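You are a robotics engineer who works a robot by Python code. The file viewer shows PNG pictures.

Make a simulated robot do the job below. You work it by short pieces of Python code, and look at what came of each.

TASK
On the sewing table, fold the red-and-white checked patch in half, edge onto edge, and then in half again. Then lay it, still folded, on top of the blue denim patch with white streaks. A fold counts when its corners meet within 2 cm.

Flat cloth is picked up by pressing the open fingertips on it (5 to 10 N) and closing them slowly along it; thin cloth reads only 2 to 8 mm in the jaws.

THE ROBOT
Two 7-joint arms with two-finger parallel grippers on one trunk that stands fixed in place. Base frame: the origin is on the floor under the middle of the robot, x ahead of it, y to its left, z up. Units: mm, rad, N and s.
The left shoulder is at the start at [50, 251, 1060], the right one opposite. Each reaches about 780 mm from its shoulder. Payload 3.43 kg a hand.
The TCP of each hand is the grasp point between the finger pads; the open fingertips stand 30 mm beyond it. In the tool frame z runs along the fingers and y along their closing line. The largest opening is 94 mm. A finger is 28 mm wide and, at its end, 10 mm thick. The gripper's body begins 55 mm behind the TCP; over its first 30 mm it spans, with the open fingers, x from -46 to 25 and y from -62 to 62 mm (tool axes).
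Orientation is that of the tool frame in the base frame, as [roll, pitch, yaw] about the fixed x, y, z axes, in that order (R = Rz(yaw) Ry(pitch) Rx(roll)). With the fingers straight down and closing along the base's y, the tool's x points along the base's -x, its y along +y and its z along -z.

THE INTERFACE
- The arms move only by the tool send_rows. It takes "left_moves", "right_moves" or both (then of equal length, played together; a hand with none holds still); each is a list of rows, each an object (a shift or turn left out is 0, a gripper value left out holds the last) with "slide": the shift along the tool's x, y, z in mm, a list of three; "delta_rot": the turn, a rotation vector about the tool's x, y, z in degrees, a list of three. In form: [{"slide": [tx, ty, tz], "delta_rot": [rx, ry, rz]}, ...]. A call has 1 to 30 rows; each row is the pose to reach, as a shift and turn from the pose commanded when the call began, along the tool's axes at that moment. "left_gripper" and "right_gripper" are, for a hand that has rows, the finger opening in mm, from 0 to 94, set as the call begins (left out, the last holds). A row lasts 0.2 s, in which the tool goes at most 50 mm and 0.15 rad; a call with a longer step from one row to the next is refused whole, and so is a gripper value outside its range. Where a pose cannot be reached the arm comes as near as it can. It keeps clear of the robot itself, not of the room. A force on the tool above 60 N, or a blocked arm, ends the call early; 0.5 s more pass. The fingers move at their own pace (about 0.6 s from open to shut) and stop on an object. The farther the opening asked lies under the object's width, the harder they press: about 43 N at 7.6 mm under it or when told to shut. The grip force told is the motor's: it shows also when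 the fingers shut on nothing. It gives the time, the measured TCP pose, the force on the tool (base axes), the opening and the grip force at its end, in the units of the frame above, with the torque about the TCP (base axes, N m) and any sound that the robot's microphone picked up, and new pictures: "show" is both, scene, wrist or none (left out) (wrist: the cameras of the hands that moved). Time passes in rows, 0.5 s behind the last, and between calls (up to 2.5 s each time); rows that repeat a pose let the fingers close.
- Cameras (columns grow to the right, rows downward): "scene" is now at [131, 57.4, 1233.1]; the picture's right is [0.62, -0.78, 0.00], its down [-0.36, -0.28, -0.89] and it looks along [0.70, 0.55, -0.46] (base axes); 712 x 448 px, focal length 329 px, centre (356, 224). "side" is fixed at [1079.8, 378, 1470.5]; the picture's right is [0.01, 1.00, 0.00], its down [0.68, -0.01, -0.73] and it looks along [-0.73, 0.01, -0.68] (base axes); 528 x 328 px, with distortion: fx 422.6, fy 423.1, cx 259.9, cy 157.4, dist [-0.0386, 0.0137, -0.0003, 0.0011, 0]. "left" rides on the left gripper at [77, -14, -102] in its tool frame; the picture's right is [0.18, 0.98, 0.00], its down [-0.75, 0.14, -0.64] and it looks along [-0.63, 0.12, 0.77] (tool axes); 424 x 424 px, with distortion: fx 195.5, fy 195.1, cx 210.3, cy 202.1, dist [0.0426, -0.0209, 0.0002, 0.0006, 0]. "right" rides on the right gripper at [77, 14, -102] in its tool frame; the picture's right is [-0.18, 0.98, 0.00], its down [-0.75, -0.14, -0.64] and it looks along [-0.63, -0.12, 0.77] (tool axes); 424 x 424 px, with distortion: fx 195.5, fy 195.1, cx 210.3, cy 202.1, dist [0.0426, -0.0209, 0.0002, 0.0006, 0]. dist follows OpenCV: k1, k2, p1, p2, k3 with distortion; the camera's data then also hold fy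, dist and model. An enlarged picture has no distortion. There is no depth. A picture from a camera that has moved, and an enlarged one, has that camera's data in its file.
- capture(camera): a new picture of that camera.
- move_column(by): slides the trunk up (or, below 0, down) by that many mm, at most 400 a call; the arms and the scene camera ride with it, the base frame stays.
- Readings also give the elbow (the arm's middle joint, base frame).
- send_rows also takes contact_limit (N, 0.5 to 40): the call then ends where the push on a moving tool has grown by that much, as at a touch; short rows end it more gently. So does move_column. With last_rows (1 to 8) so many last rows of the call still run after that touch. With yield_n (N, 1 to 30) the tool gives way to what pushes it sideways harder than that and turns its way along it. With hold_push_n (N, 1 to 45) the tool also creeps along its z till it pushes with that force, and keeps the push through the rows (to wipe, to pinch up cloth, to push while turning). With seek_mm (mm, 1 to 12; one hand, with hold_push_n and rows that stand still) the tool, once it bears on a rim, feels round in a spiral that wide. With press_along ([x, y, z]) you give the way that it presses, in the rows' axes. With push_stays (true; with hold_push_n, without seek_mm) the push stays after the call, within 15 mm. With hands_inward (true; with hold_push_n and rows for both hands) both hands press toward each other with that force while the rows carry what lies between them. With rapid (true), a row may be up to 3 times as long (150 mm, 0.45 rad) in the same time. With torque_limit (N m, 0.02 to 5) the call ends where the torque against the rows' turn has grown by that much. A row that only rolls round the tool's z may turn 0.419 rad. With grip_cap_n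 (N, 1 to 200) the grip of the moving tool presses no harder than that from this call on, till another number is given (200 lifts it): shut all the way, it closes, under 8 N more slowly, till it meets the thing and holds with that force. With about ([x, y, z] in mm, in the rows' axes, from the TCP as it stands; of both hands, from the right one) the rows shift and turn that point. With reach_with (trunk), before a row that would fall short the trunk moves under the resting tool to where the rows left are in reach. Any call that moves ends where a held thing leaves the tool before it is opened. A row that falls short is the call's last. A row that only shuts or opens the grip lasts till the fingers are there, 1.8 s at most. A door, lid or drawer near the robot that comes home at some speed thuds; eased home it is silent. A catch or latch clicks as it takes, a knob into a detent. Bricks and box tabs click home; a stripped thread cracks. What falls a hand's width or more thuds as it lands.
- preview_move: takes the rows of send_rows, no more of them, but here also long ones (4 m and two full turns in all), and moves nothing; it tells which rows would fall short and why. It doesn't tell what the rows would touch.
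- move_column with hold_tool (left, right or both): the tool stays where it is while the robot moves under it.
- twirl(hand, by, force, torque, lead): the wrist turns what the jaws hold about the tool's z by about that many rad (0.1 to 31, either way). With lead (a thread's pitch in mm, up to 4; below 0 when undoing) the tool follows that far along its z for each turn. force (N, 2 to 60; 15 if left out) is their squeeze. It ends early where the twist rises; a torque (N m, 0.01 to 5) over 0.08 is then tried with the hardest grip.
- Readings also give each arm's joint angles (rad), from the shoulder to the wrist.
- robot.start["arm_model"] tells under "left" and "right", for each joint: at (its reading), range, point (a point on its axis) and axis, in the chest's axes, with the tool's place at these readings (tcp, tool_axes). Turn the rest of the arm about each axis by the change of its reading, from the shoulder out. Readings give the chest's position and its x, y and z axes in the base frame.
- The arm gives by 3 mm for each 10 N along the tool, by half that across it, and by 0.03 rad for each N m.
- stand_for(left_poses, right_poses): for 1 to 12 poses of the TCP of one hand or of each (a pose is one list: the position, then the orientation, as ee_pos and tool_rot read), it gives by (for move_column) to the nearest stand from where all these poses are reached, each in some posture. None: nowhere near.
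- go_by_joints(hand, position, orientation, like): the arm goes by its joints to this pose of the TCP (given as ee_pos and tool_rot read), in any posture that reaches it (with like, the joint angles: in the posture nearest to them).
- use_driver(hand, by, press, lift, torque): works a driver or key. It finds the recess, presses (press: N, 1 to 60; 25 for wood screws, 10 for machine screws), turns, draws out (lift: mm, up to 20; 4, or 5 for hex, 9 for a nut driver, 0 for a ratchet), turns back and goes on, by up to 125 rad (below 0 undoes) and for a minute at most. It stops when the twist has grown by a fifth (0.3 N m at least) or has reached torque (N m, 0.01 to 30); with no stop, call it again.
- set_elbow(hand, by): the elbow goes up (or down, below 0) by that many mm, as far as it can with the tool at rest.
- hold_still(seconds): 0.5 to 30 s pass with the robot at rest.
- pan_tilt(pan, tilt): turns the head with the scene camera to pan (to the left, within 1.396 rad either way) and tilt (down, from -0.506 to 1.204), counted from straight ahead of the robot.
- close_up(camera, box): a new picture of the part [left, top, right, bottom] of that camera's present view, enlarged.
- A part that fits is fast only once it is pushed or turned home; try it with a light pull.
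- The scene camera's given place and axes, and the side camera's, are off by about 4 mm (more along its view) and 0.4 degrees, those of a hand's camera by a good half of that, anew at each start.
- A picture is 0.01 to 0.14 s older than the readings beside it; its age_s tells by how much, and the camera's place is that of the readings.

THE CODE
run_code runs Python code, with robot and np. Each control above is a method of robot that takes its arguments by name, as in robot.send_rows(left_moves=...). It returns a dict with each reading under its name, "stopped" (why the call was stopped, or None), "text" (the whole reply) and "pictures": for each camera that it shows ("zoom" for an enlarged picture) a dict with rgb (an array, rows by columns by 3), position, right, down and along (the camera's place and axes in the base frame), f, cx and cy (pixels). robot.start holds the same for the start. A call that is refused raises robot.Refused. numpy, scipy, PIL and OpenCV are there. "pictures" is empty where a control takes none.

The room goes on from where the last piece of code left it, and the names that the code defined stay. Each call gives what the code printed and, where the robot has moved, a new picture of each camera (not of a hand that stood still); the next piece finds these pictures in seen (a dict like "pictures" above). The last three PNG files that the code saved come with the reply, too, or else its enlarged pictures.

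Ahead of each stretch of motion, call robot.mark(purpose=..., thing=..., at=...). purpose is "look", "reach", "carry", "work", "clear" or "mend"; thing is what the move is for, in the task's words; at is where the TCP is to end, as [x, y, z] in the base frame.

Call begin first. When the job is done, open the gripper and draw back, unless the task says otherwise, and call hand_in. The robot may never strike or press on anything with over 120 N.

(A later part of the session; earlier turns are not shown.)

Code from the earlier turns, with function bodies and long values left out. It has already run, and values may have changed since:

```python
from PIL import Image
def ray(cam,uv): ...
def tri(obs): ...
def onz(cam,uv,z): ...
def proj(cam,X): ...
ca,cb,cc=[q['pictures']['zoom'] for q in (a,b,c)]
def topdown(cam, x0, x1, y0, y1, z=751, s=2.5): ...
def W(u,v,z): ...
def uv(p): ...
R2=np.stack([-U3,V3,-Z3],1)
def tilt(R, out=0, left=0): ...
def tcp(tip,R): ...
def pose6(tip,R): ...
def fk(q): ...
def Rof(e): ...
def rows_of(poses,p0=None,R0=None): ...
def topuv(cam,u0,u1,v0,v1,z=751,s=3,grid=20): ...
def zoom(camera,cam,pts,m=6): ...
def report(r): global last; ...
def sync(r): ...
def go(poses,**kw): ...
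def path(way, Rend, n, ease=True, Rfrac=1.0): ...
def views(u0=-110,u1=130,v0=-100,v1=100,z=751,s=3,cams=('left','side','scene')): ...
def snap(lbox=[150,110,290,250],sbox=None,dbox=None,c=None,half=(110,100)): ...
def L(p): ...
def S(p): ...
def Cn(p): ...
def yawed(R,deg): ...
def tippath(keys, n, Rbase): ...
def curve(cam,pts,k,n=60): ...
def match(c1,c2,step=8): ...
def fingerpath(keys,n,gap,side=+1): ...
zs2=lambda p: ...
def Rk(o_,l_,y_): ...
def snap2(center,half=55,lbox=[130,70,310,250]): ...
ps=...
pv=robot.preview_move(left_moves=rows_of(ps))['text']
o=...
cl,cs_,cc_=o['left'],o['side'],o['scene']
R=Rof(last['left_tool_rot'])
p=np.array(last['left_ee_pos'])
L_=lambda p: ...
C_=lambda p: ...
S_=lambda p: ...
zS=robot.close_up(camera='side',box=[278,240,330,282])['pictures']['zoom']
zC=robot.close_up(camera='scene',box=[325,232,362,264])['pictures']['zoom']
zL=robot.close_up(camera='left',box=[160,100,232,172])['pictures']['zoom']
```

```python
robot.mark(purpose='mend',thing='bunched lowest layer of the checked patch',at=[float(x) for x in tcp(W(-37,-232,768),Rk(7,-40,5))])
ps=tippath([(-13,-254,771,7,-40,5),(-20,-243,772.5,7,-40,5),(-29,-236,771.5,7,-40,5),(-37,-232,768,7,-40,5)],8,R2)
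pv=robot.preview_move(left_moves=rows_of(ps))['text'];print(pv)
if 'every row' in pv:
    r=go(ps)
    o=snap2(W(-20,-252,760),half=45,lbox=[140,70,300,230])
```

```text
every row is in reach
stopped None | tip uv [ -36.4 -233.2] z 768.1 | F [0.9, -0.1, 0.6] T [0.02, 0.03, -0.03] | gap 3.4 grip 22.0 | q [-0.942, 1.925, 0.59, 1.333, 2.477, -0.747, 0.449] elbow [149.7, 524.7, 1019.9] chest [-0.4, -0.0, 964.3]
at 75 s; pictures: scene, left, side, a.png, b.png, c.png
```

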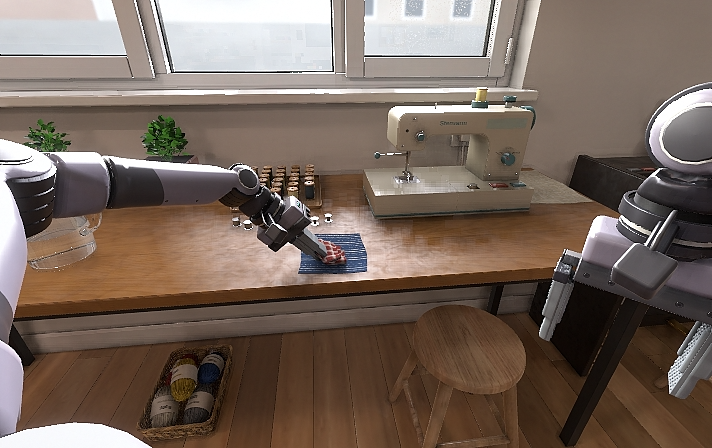

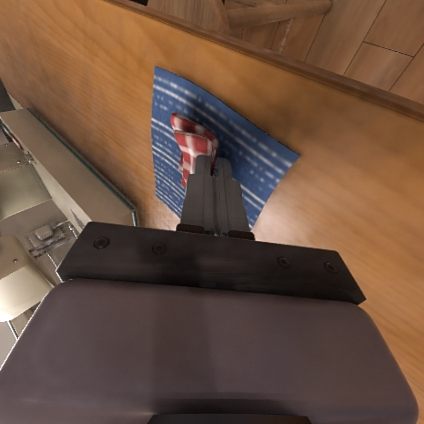

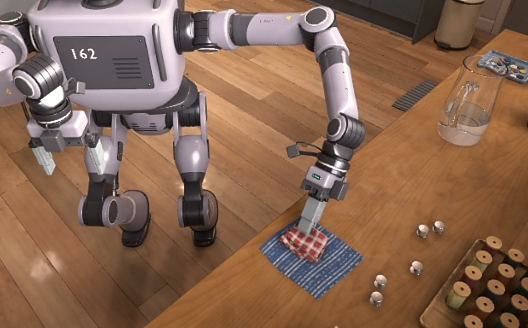

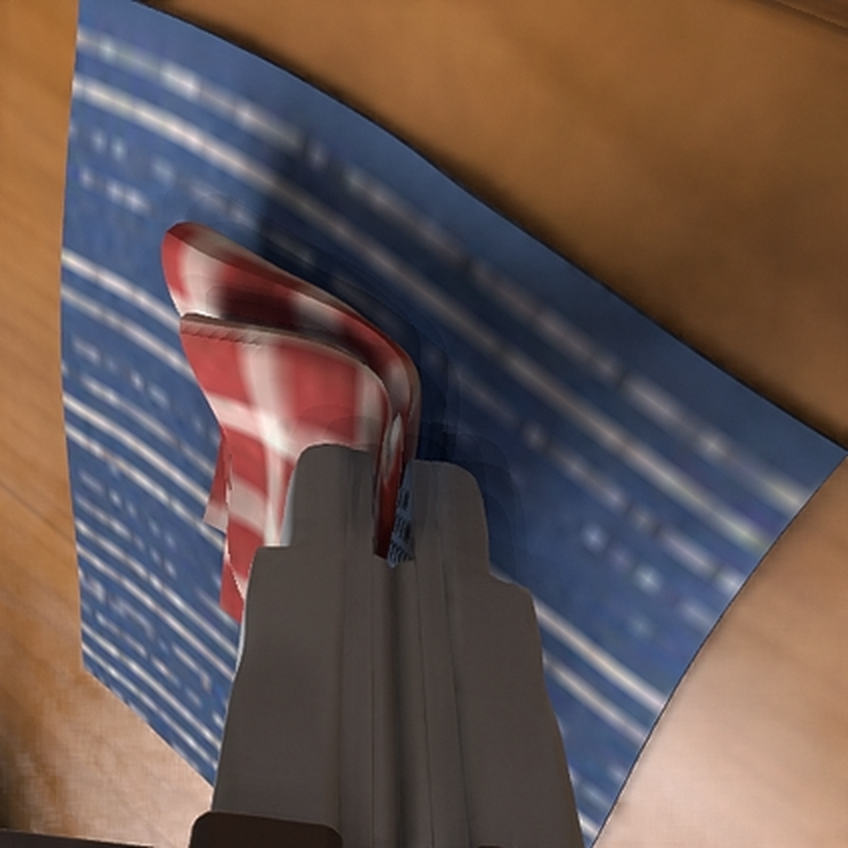

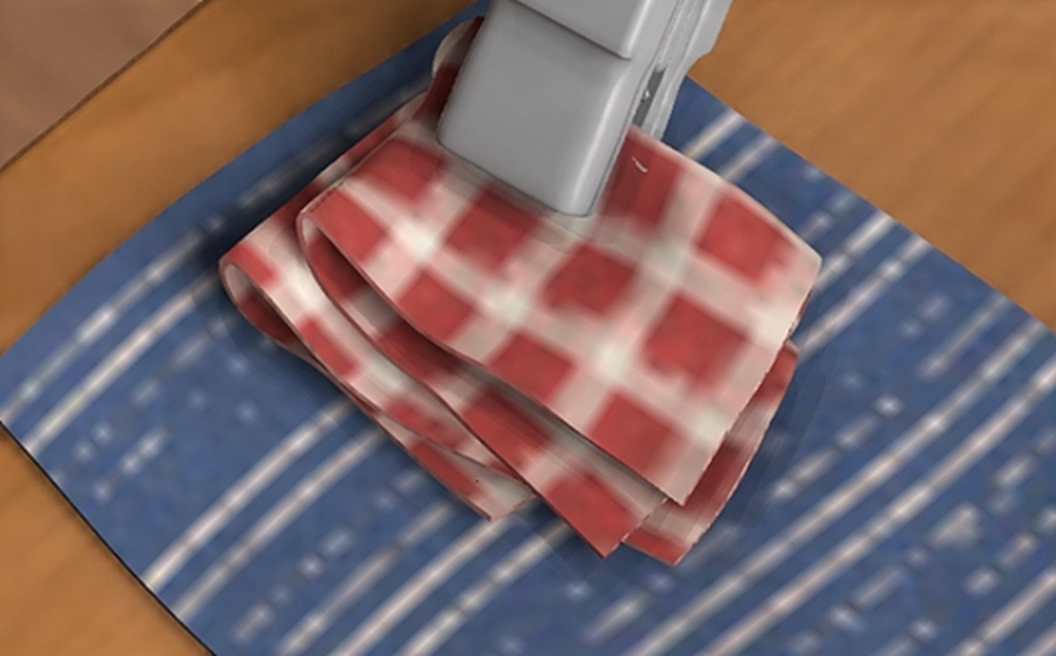

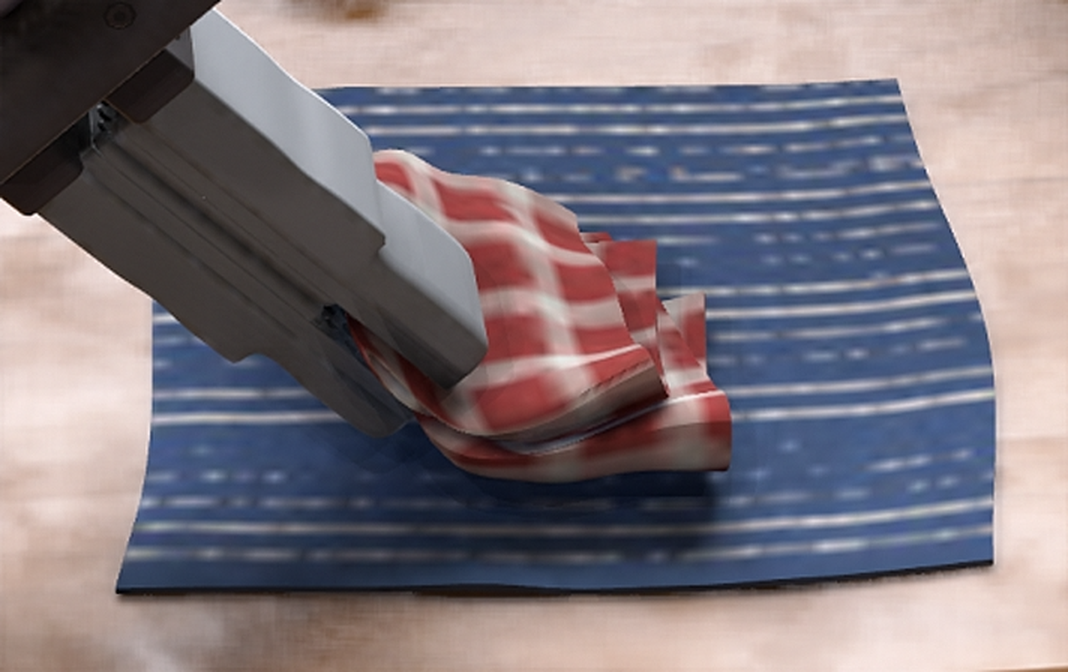

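```python
cl,cs_,cc_=o['left'],o['side'],o['scene']
R=Rof(last['left_tool_rot']);p=np.array(last['left_ee_pos'])
for y_ in (1.7,-1.7):
    X=p+R@[14,y_,30];print('finger corner',uv(X),X[2].round(1),proj(cl,X)*2,proj(cs_,X)*2,proj(cc_,X)*1.5)
L_=lambda p:L((p[0],p[1]-18)); C_=lambda p:Cn((p[0]+12,p[1]-7)); S_=lambda p:S((p[0],p[1]+2))
for n,ob in {'E':[L_((182,317)),C_((655,365)),S_((300,215))],'creaseR':[L_((168,240)),C_((730,430)),S_((221,272))],'C':[S_((491,521)),C_((705,293)),L_((204,521))],'A':[S_((604,558)),C_((657,240))],'D':[S_((684,502)),C_((576,212))],'B':[S_((675,565)),C_((610,233))]}.items():
    X,e=tri(ob);print(n,uv(X),X[2].round(1),e)
for n,q,z in (('loopTop',(822,262),772),('loopBot',(797,348),757)): print(n,uv(onz(*S_(q),z)))
Image.fromarray(topuv(cs_,-85,50,-310,-180,z=754,s=6,grid=10)).save('a.png')
```

```text
finger corner [ -50.2 -234.3] 765.7 [[405.8 451.9]] [[471.5 140.3]] [[431.2 393.3]]
finger corner [ -50.  -236.9] 767.9 [[381.6 447.7]] [[462.2 141. ]] [[446.7 380.9]]
E [ -53.2 -272.2] 773.7 [0.4, 0.6, 0.7]
creaseR [ -57.3 -284.8] 764.9 [0.9, 0.9, 0.3]
C [   0.5 -279.6] 754.0 [1.1, 0.8, 0.7]
A [  17.9 -270.9] 755.1 [0.8, 0.8]
D [  20.6 -256.4] 759.6 [1.0, 1.0]
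B [  25.  -262.1] 752.5 [1.0, 1.0]
loopTop [   8.1 -211.7]
loopBot [  10.8 -218.2]
at 75 s; pictures: a.png
```

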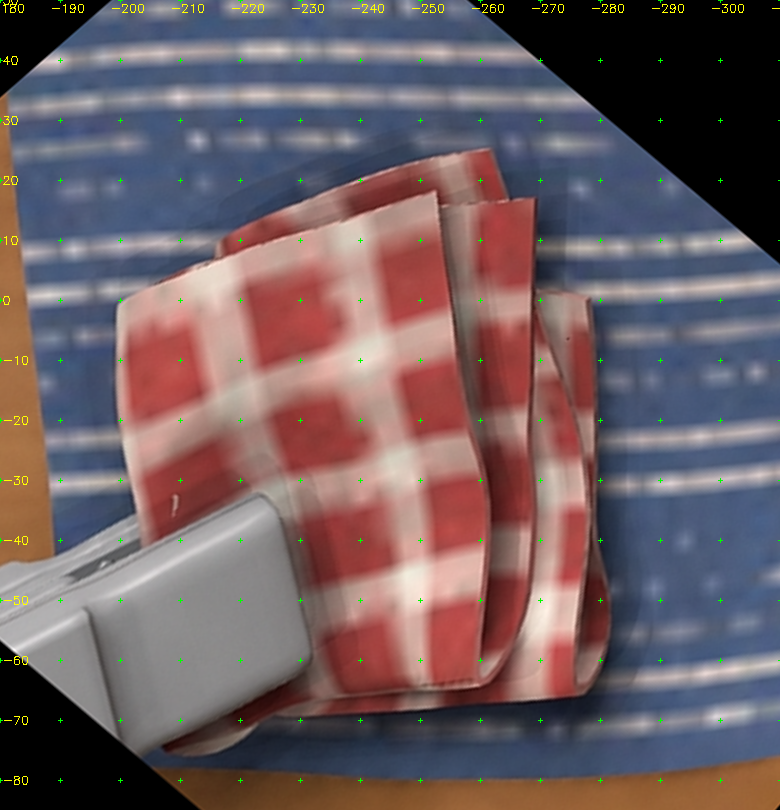

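```python
robot.mark(purpose='mend',thing='fanned corners of the checked patch',at=[float(x) for x in tcp(W(-37,-235,764),Rk(7,-40,-13))])
ps=tippath([(-37,-232,768,7,-40,5),(-37,-233,765,7,-40,-1),(-37,-235,764,7,-40,-13)],8,R2)
pv=robot.preview_move(left_moves=rows_of(ps))['text'];print(pv)
if 'every row' in pv:
    r=go(ps)
    o=snap2(W(-20,-252,760),half=45,lbox=[140,70,300,230])
```

```text
every row is in reach
stopped None | tip uv [ -38.  -235.4] z 763.8 | F [0.4, 0.3, -1.0] T [-0.01, 0.04, 0.07] | gap 3.4 grip 22.0 | q [-1.147, 2.054, 0.693, 1.028, 2.756, -1.054, -0.014] elbow [193.7, 508.2, 1010.2] chest [0.5, 0.0, 962.8]
at 77 s; pictures: scene, left, side, a.png, b.png, c.png
```

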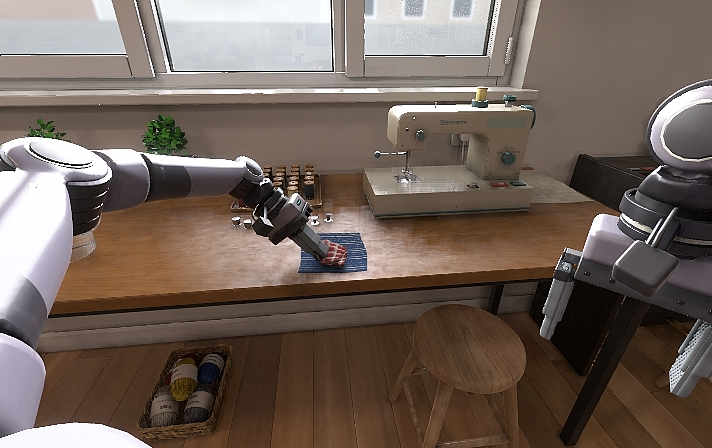

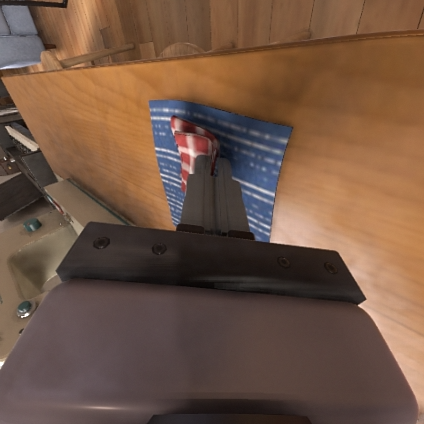

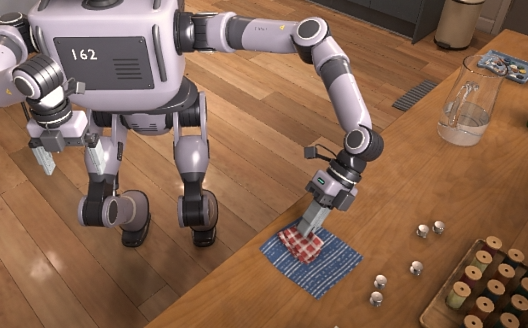

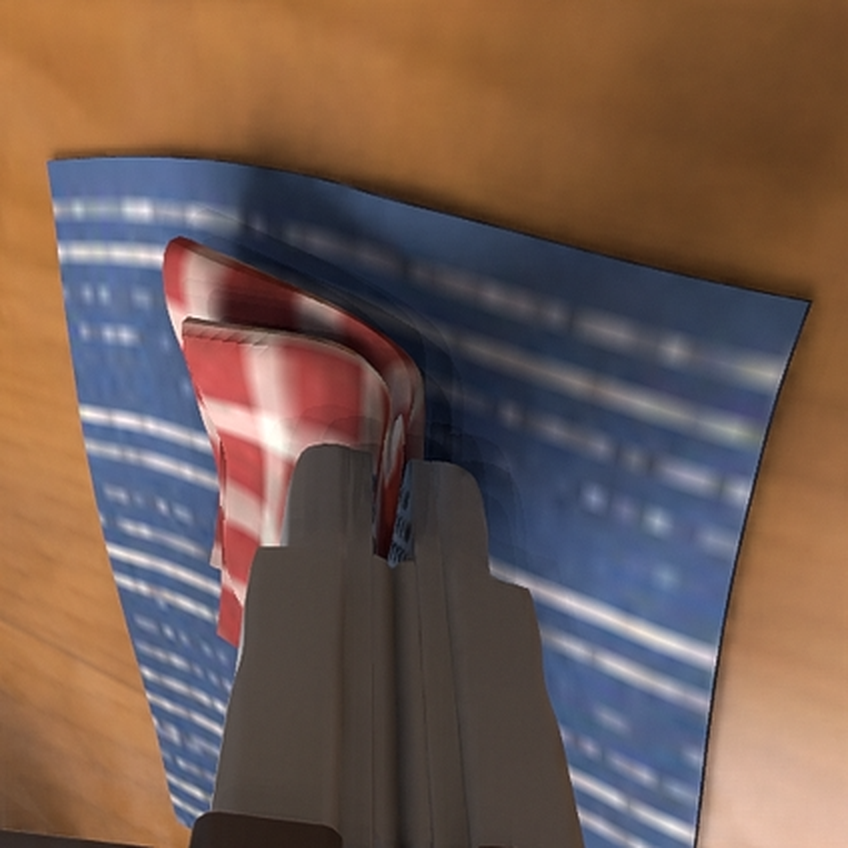

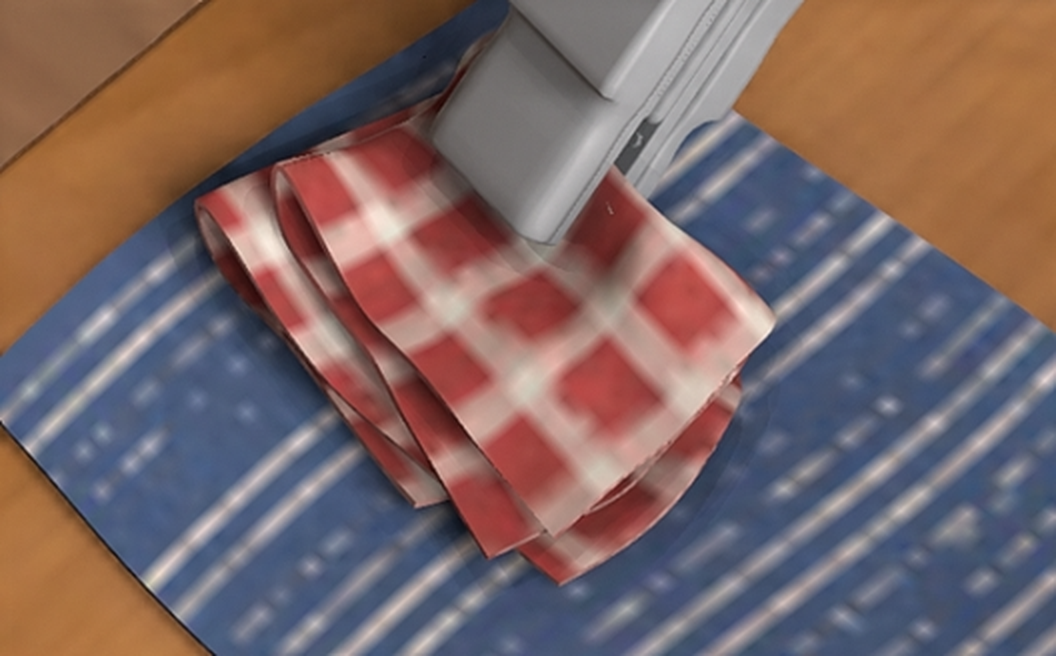

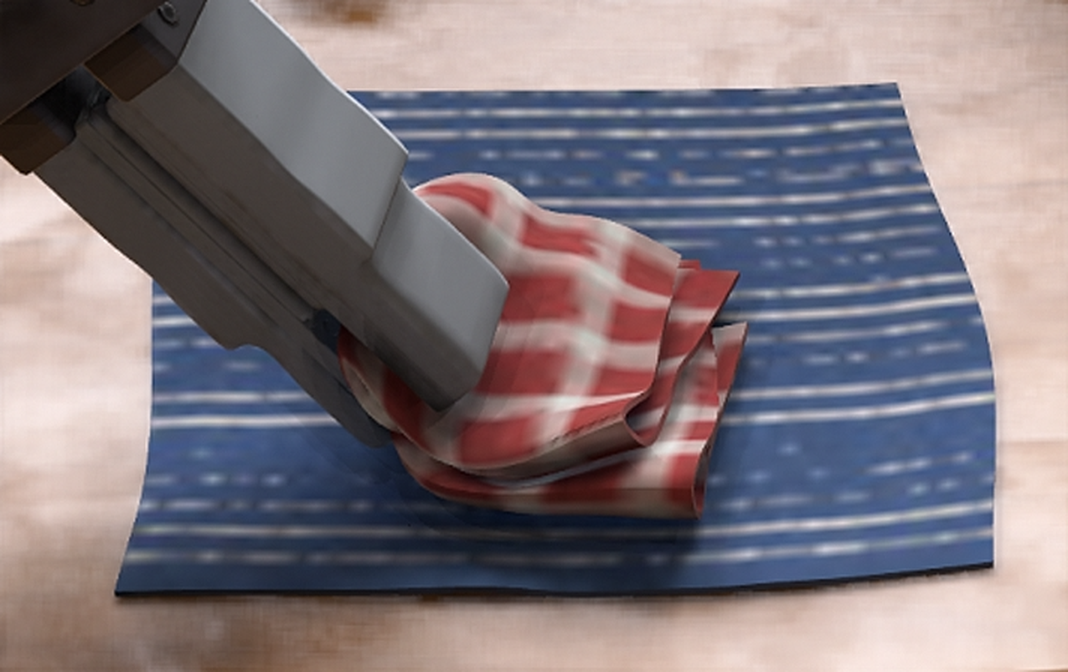

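```python
cl,cs_,cc_=o['left'],o['side'],o['scene']
L_=lambda p:L((p[0],p[1]-18)); C_=lambda p:Cn((p[0]+12,p[1]-9)); S_=lambda p:S((p[0],p[1]+2))
Q={}
for n,ob in {'E':[L_((184,320)),C_((628,420)),S_((277,167))],'creaseR':[L_((170,250)),C_((700,480)),S_((196,205))],'C':[S_((416,509)),C_((747,321)),L_((211,565))],'A':[S_((487,559)),C_((741,271))],'D':[S_((555,538)),C_((680,255))],'B':[S_((561,583)),C_((700,261))],'looptop':[S_((775,320)),C_((440,178))]}.items():
    X,e=tri(ob);Q[n]=X;print(n,uv(X),X[2].round(1),e)
for i,j in ('AB','AC','AD','BC','BD','CD'): print(i,j,np.linalg.norm(Q[i]-Q[j]).round(1))
Image.fromarray(topuv(cs_,-85,50,-310,-180,z=754,s=6,grid=10)).save('a.png')
zS=robot.close_up(camera='side',box=[296,240,332,270])['pictures']['zoom']
Image.fromarray(zS['rgb']).resize((1056,656),Image.LANCZOS).save('b.png')
```

```text
E [ -63.7 -267.4] 771.3 [0.6, 1.2, 0.9]
creaseR [ -70.1 -278.8] 763.8 [1.1, 1.2, 0.9]
C [  -8.4 -286.9] 754.5 [0.5, 0.9, 0.8]
A [   6.6 -286. ] 756.6 [0.7, 0.7]
D [  11.1 -275.3] 757.3 [0.6, 0.6]
B [  15.9 -278.5] 753.2 [0.8, 0.8]
looptop [  12.2 -231.2] 774.4 [3.3, 3.3]
A B 12.4
A C 15.1
A D 11.6
B C 25.7
B D 7.1
C D 22.9
at 77 s; pictures: a.png, b.png
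```

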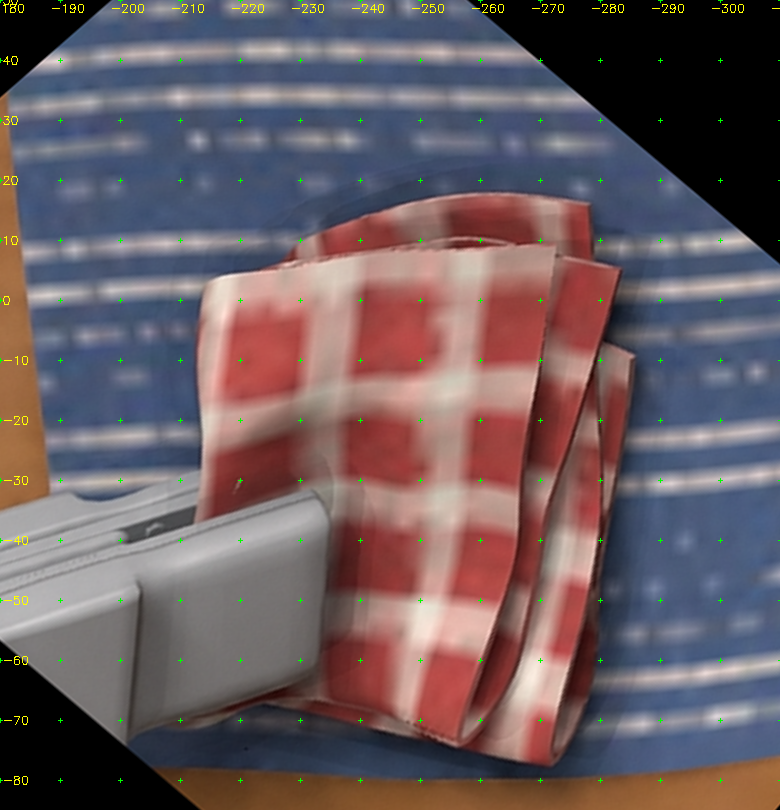

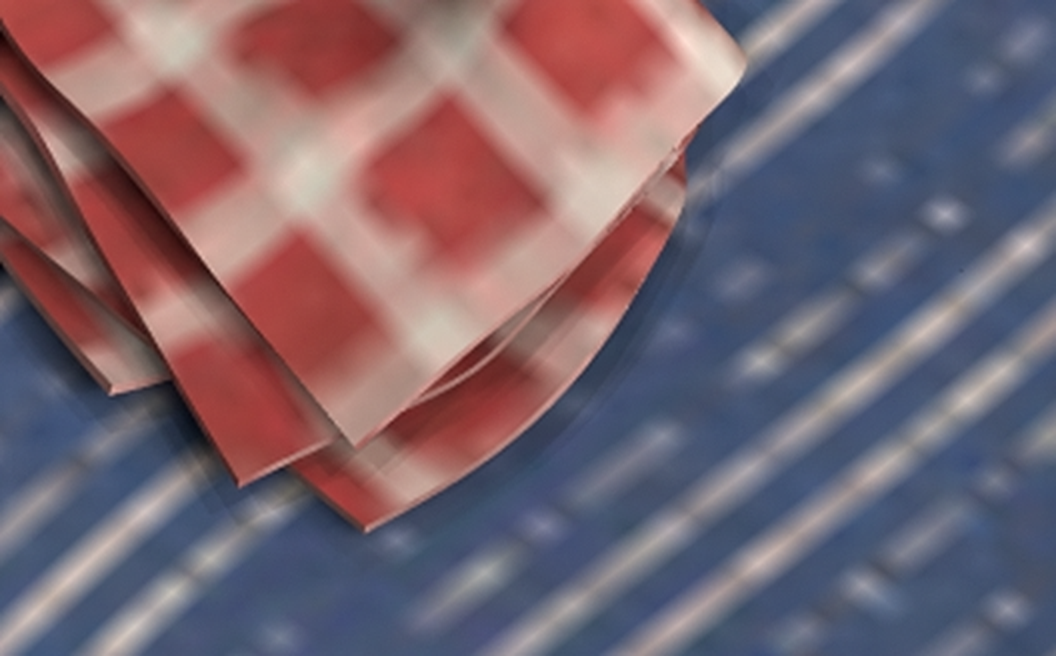

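```python
ps=tippath([(-37,-235,764,7,-40,-13),(-37,-237,761,7,-22,-13),(-37,-239,758.5,7,-4,-13)],8,R2)
robot.mark(purpose='mend',thing='fanned corners of the checked patch',at=[float(x) for x in ps[-1][0]])
pv=robot.preview_move(left_moves=rows_of(ps))['text'];print(pv)
if 'every row' in pv:
    r=go(ps)
    o=snap2(W(-25,-255,760),half=45,lbox=[120,70,280,230])
```

```text
every row is in reach
stopped None | tip uv [ -37.9 -239.2] z 758.6 | F [-0.3, -0.2, 0.4] T [-0.01, 0.0, -0.02] | gap 3.6 grip 21.7 | q [-0.977, 2.4, 0.394, 1.122, 2.354, -1.038, 0.419] elbow [245.9, 445.1, 1072.9] chest [0.5, 0.1, 962.8]
at 79 s; pictures: scene, left, side, a.png, b.png, c.png
```

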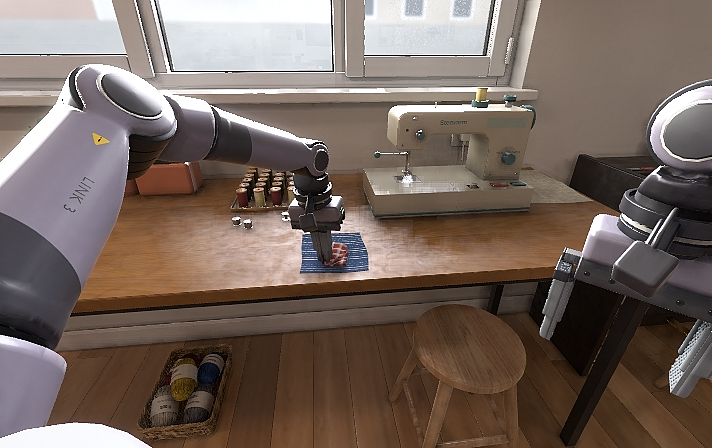

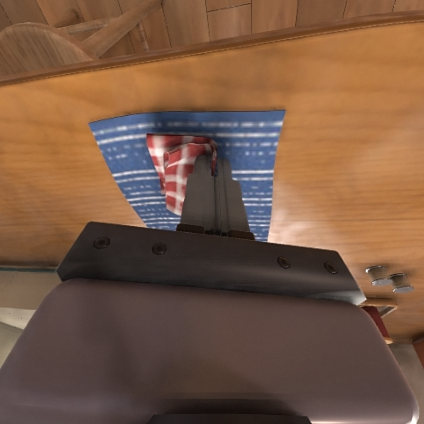

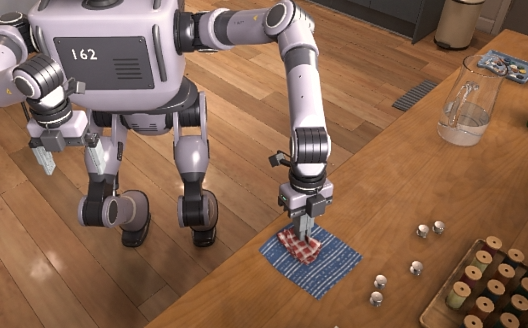

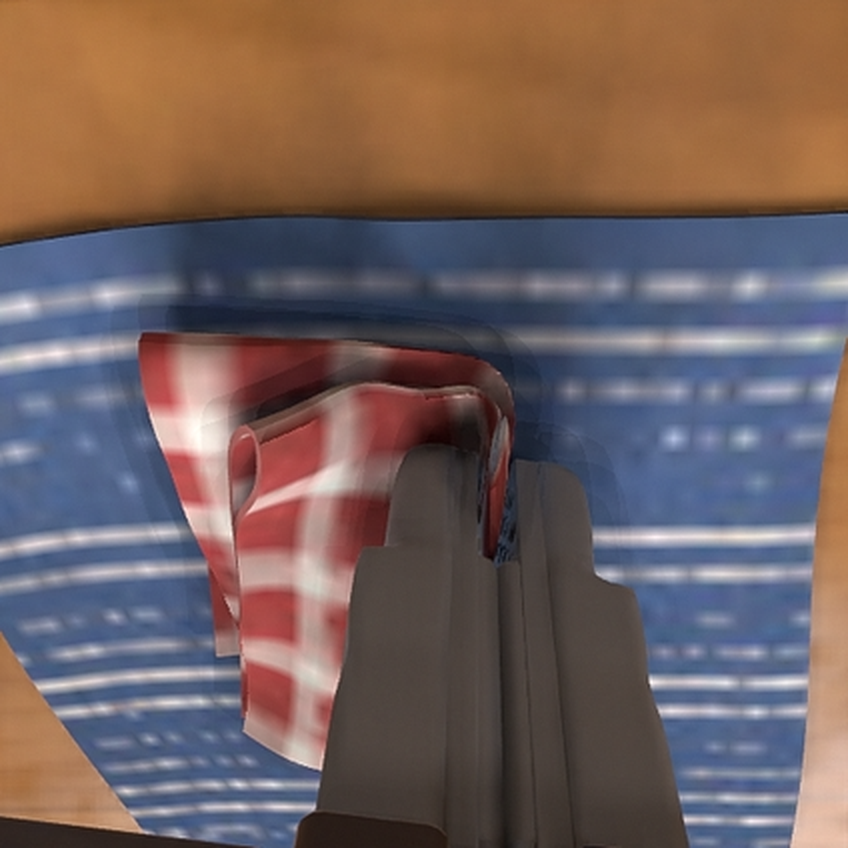

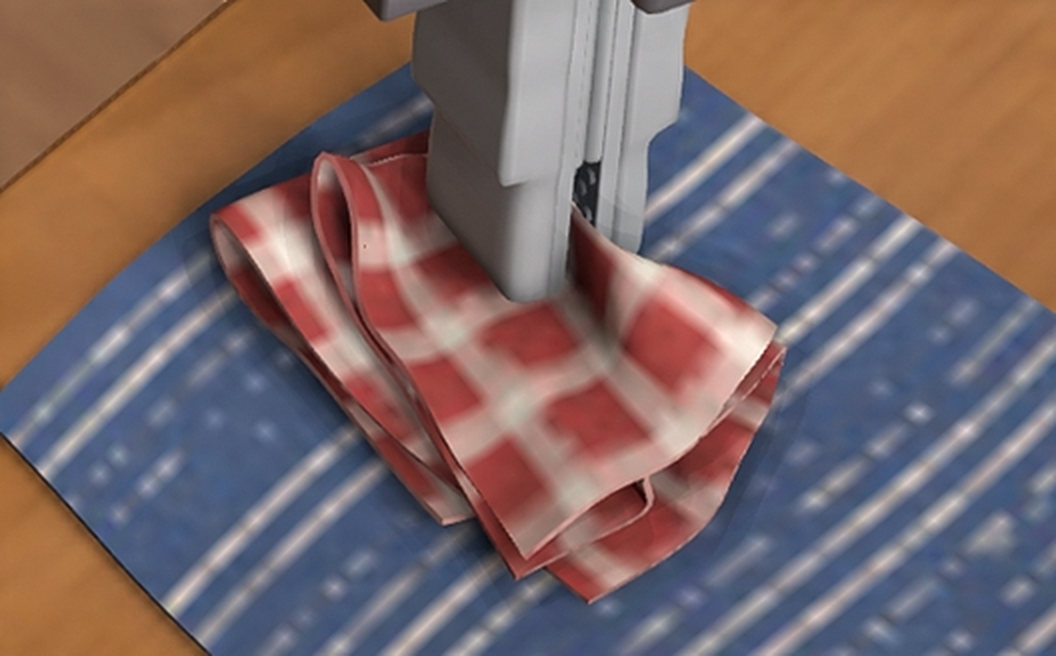

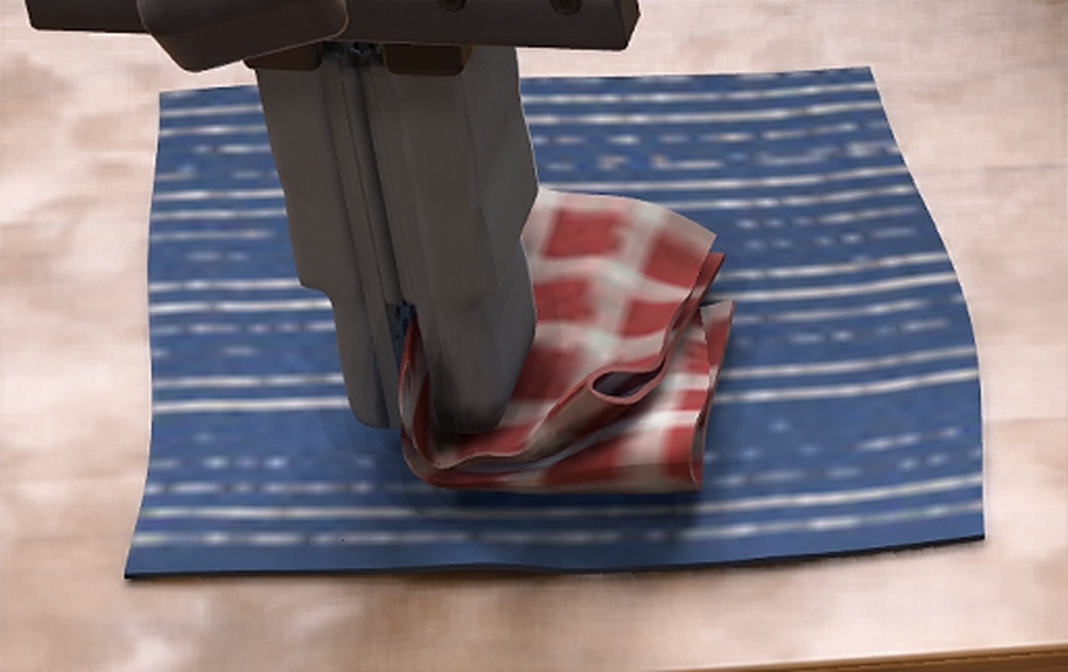

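```python
cl,cs_,cc_=o['left'],o['side'],o['scene']
L_=lambda p:L((p[0],p[1]-18)); C_=lambda p:Cn((p[0]+12,p[1]-9)); S_=lambda p:S((p[0],p[1]+2))
Q={}
for n,ob in {'E':[L_((242,428)),C_((592,382)),S_((324,155))],'creaseR':[L_((141,345)),C_((697,450)),S_((211,222))],'C':[S_((443,525)),C_((734,301)),L_((217,657))],'A':[S_((517,580)),C_((725,253))],'D':[S_((524,559)),C_((716,236)),L_((243,729))]}.items():
    X,e=tri(ob);Q[n]=X;print(n,uv(X),X[2].round(1),e)
Q['B']=onz(*S_((590,603)),753);print('B',uv(Q['B']))
for i,j in ('AB','AC','AD','BC','BD','CD'): print(i,j,np.linalg.norm(Q[i]-Q[j]).round(1))
zS=robot.close_up(camera='side',box=[250,205,375,305])['pictures']['zoom']
Image.fromarray(np.hstack([topuv(zS,-95,95,-340,-165,z=751.5,s=4,grid=20),topuv(cb,-95,95,-340,-165,z=751.5,s=4,grid=20)])).save('a.png')
Image.fromarray(topuv(cs_,-85,50,-310,-180,z=754,s=6,grid=10)).save('b.png')
```

```text
E [ -63.1 -264.9] 774.2 [1.0, 1.3, 1.6]
creaseR [ -69.3 -281.3] 764.2 [1.9, 1.9, 0.5]
C [  -7.4 -287.9] 754.5 [0.5, 1.5, 1.3]
A [   7.6 -287.1] 756.1 [0.8, 0.8]
D [   6.9 -284.9] 758.9 [0.6, 1.6, 1.3]
B [  16.7 -278.9]
A B 12.6
A C 15.1
A D 3.7
B C 25.7
B D 12.8
C D 15.3
at 79 s; pictures: a.png, b.png
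```

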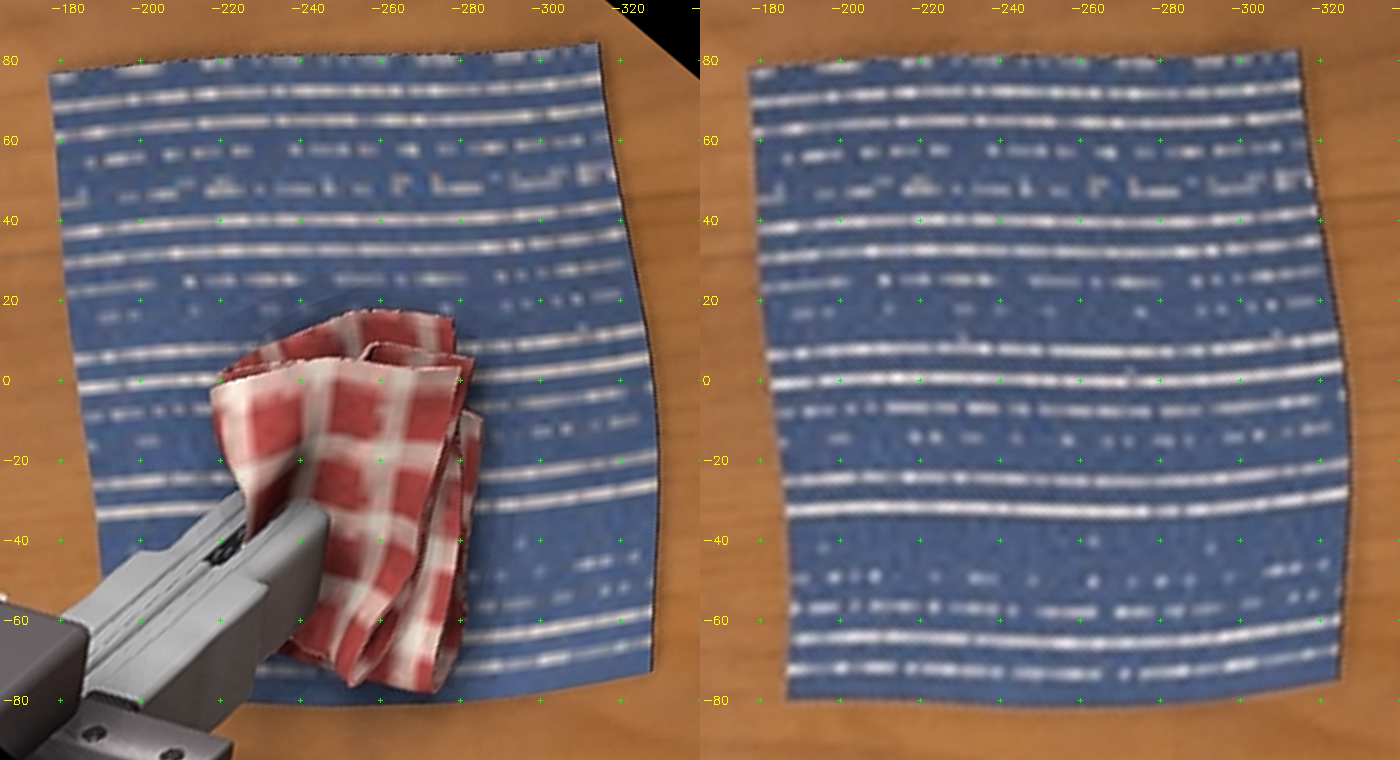

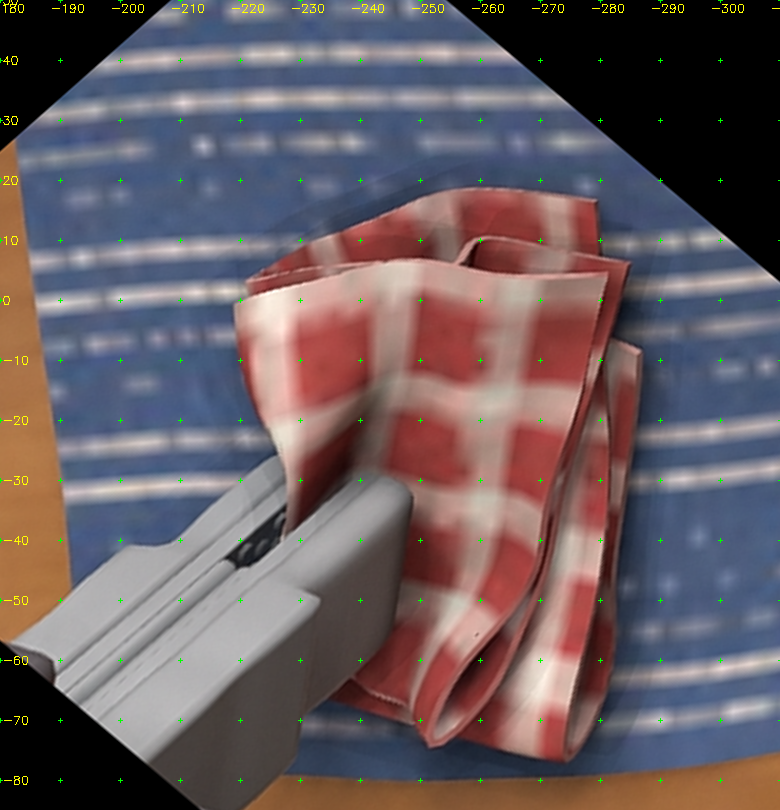

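```python
ps=tippath([(-37,-239,758.5,7,-4,-13),(-36,-238.5,764.5,7,-5,-13),(-27,-236,766.5,8,-6,-8),(-17,-234,765,8,-6,-3),(-16,-234,761,7,-6,-3)],10,R2)
robot.mark(purpose='carry',thing='twice-folded checked patch to the middle of the denim',at=[float(x) for x in ps[-1][0]])
pv=robot.preview_move(left_moves=rows_of(ps))['text'];print(pv)
if 'every row' in pv:
    r=go(ps)
    o=snap2(W(-5,-252,760),half=45,lbox=[120,70,280,230])
```

```text
every row is in reach
stopped None | tip uv [ -16.9 -235.1] z 761.7 | F [-0.1, -0.2, 0.4] T [0.01, -0.03, -0.01] | gap 3.6 grip 21.5 | q [-1.04, 2.389, 0.45, 1.016, 2.354, -1.061, 0.543] elbow [249.5, 447.0, 1064.0] chest [0.1, -0.8, 964.3]
at 82 s; pictures: scene, left, side, a.png, b.png, c.png
```

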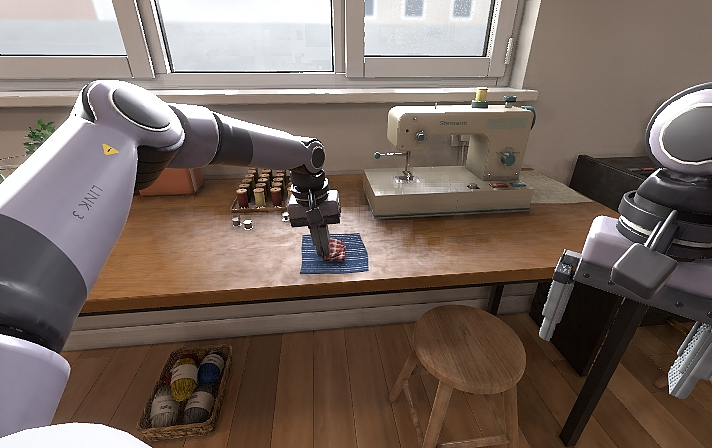

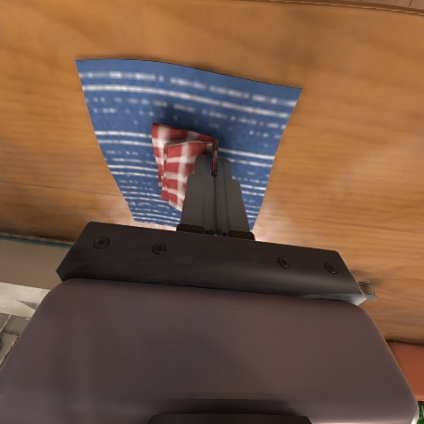

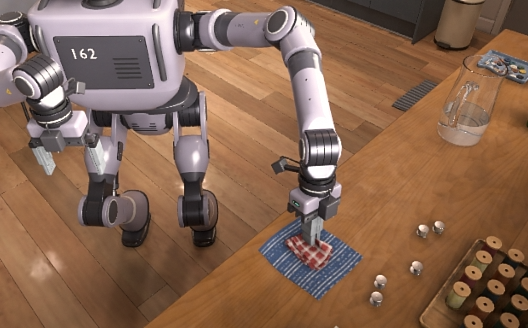

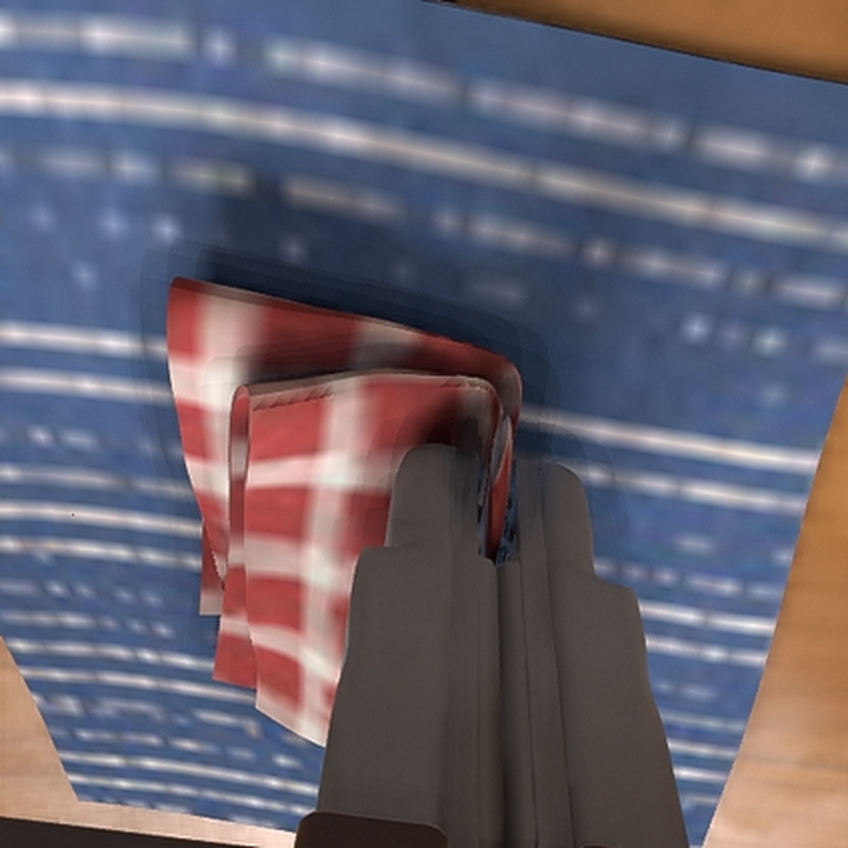

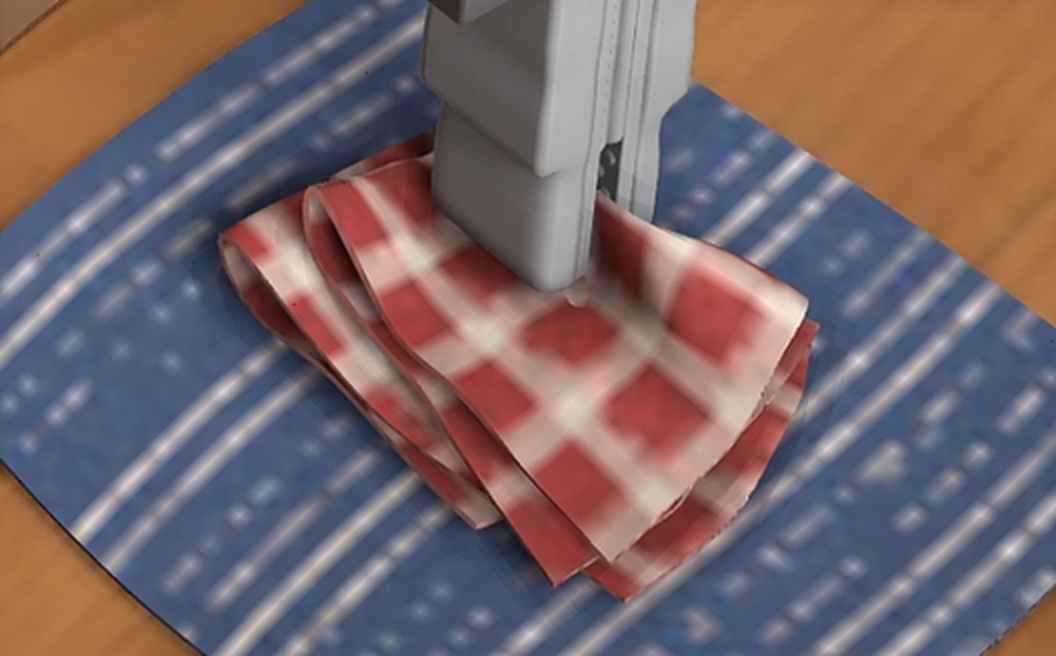

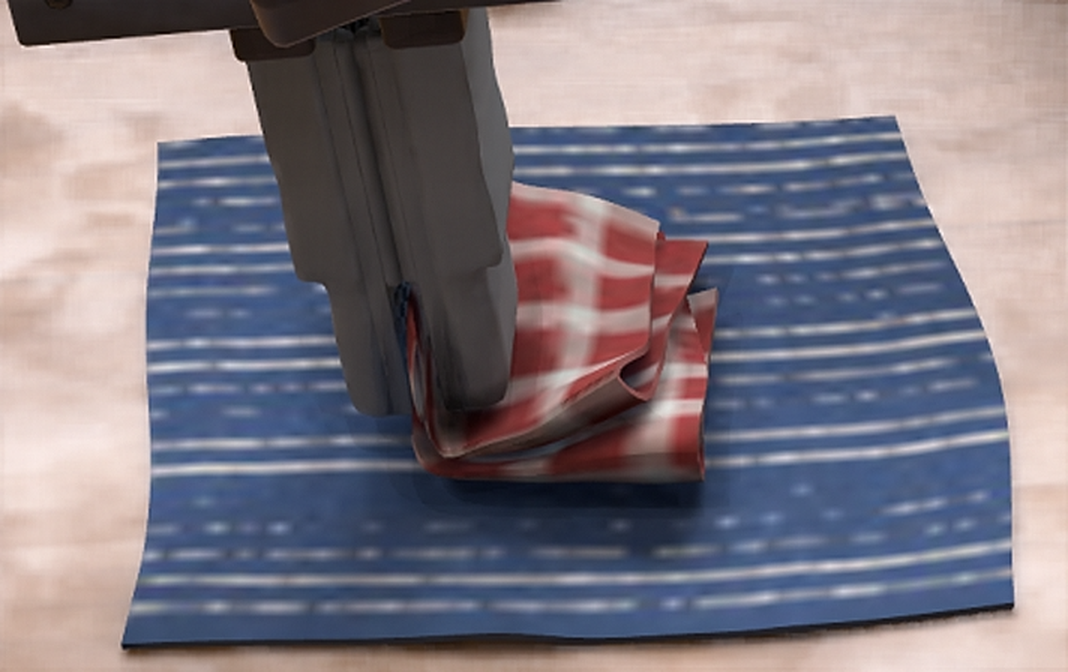

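```python
cl,cs_,cc_=o['left'],o['side'],o['scene']
Q={}
for n,ob in {'creaseR':[L_((170,290)),C_((701,445)),S_((220,243))],'C':[S_((476,529)),C_((719,288)),L_((200,614))],'A':[S_((555,587)),C_((709,242)),L_((214,680))],'D':[S_((611,563)),C_((660,223)),L_((257,707))]}.items():
    X,e=tri(ob);Q[n]=X;print(n,uv(X),X[2].round(1),e)
Q['B']=onz(*S_((625,602)),753);print('B',uv(Q['B']))
print({i+j:float(np.linalg.norm(Q[i]-Q[j]).round(1)) for i,j in ('AB','AC','AD','BC','BD','CD')})
robot.mark(purpose='clear',thing='twice-folded checked patch',at=[float(x) for x in tcp(W(-15,-218,760),Rk(7,0,-3))])
r=go(tippath([(-16,-234,761,7,-6,-3),(-16,-236,758.5,7,-3,-3)],2,R2))
ps=[(tcp(W(-15.5,v_,758.5),Rk(7,0,-3)),Rk(7,0,-3)) for v_ in (-226,-218,-218)]
r=go(ps,left_gripper=40)
o=snap2(W(-5,-252,760),half=45,lbox=[120,70,280,230])
```

```text
creaseR [ -46.3 -279.5] 762.9 [1.1, 1.0, 0.3]
C [  16.1 -281.9] 754.8 [0.4, 1.2, 1.0]
A [  31.7 -280.1] 755.1 [0.4, 1.2, 0.9]
D [  35.  -271.4] 757.1 [0.6, 1.2, 0.9]
B [  39.7 -272.1]
{'AB': 11.6, 'AC': 15.7, 'AD': 9.5, 'BC': 25.7, 'BD': 6.3, 'CD': 21.7}
stopped None | tip uv [ -16.5 -237.1] z 759.1 | F [-0.6, -0.1, 0.5] T [-0.02, 0.03, -0.02] | gap 3.6 grip 21.8 | q [-1.065, 2.436, 0.443, 0.976, 2.347, -1.096, 0.553] elbow [261.1, 437.9, 1058.3] chest [0.2, -0.9, 964.3]
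stopped None | tip uv [ -16.7 -220.5] z 759.0 | F [-0.3, 0.2, 0.0] T [-0.04, 0.03, 0.0] | gap 40.4 grip 0.0 | q [-1.047, 2.431, 0.412, 0.993, 2.316, -1.11, 0.56] elbow [258.1, 439.3, 1064.7] chest [0.1, -0.8, 964.3]
at 83 s; pictures: scene, left, side, a.png, b.png, c.png
```

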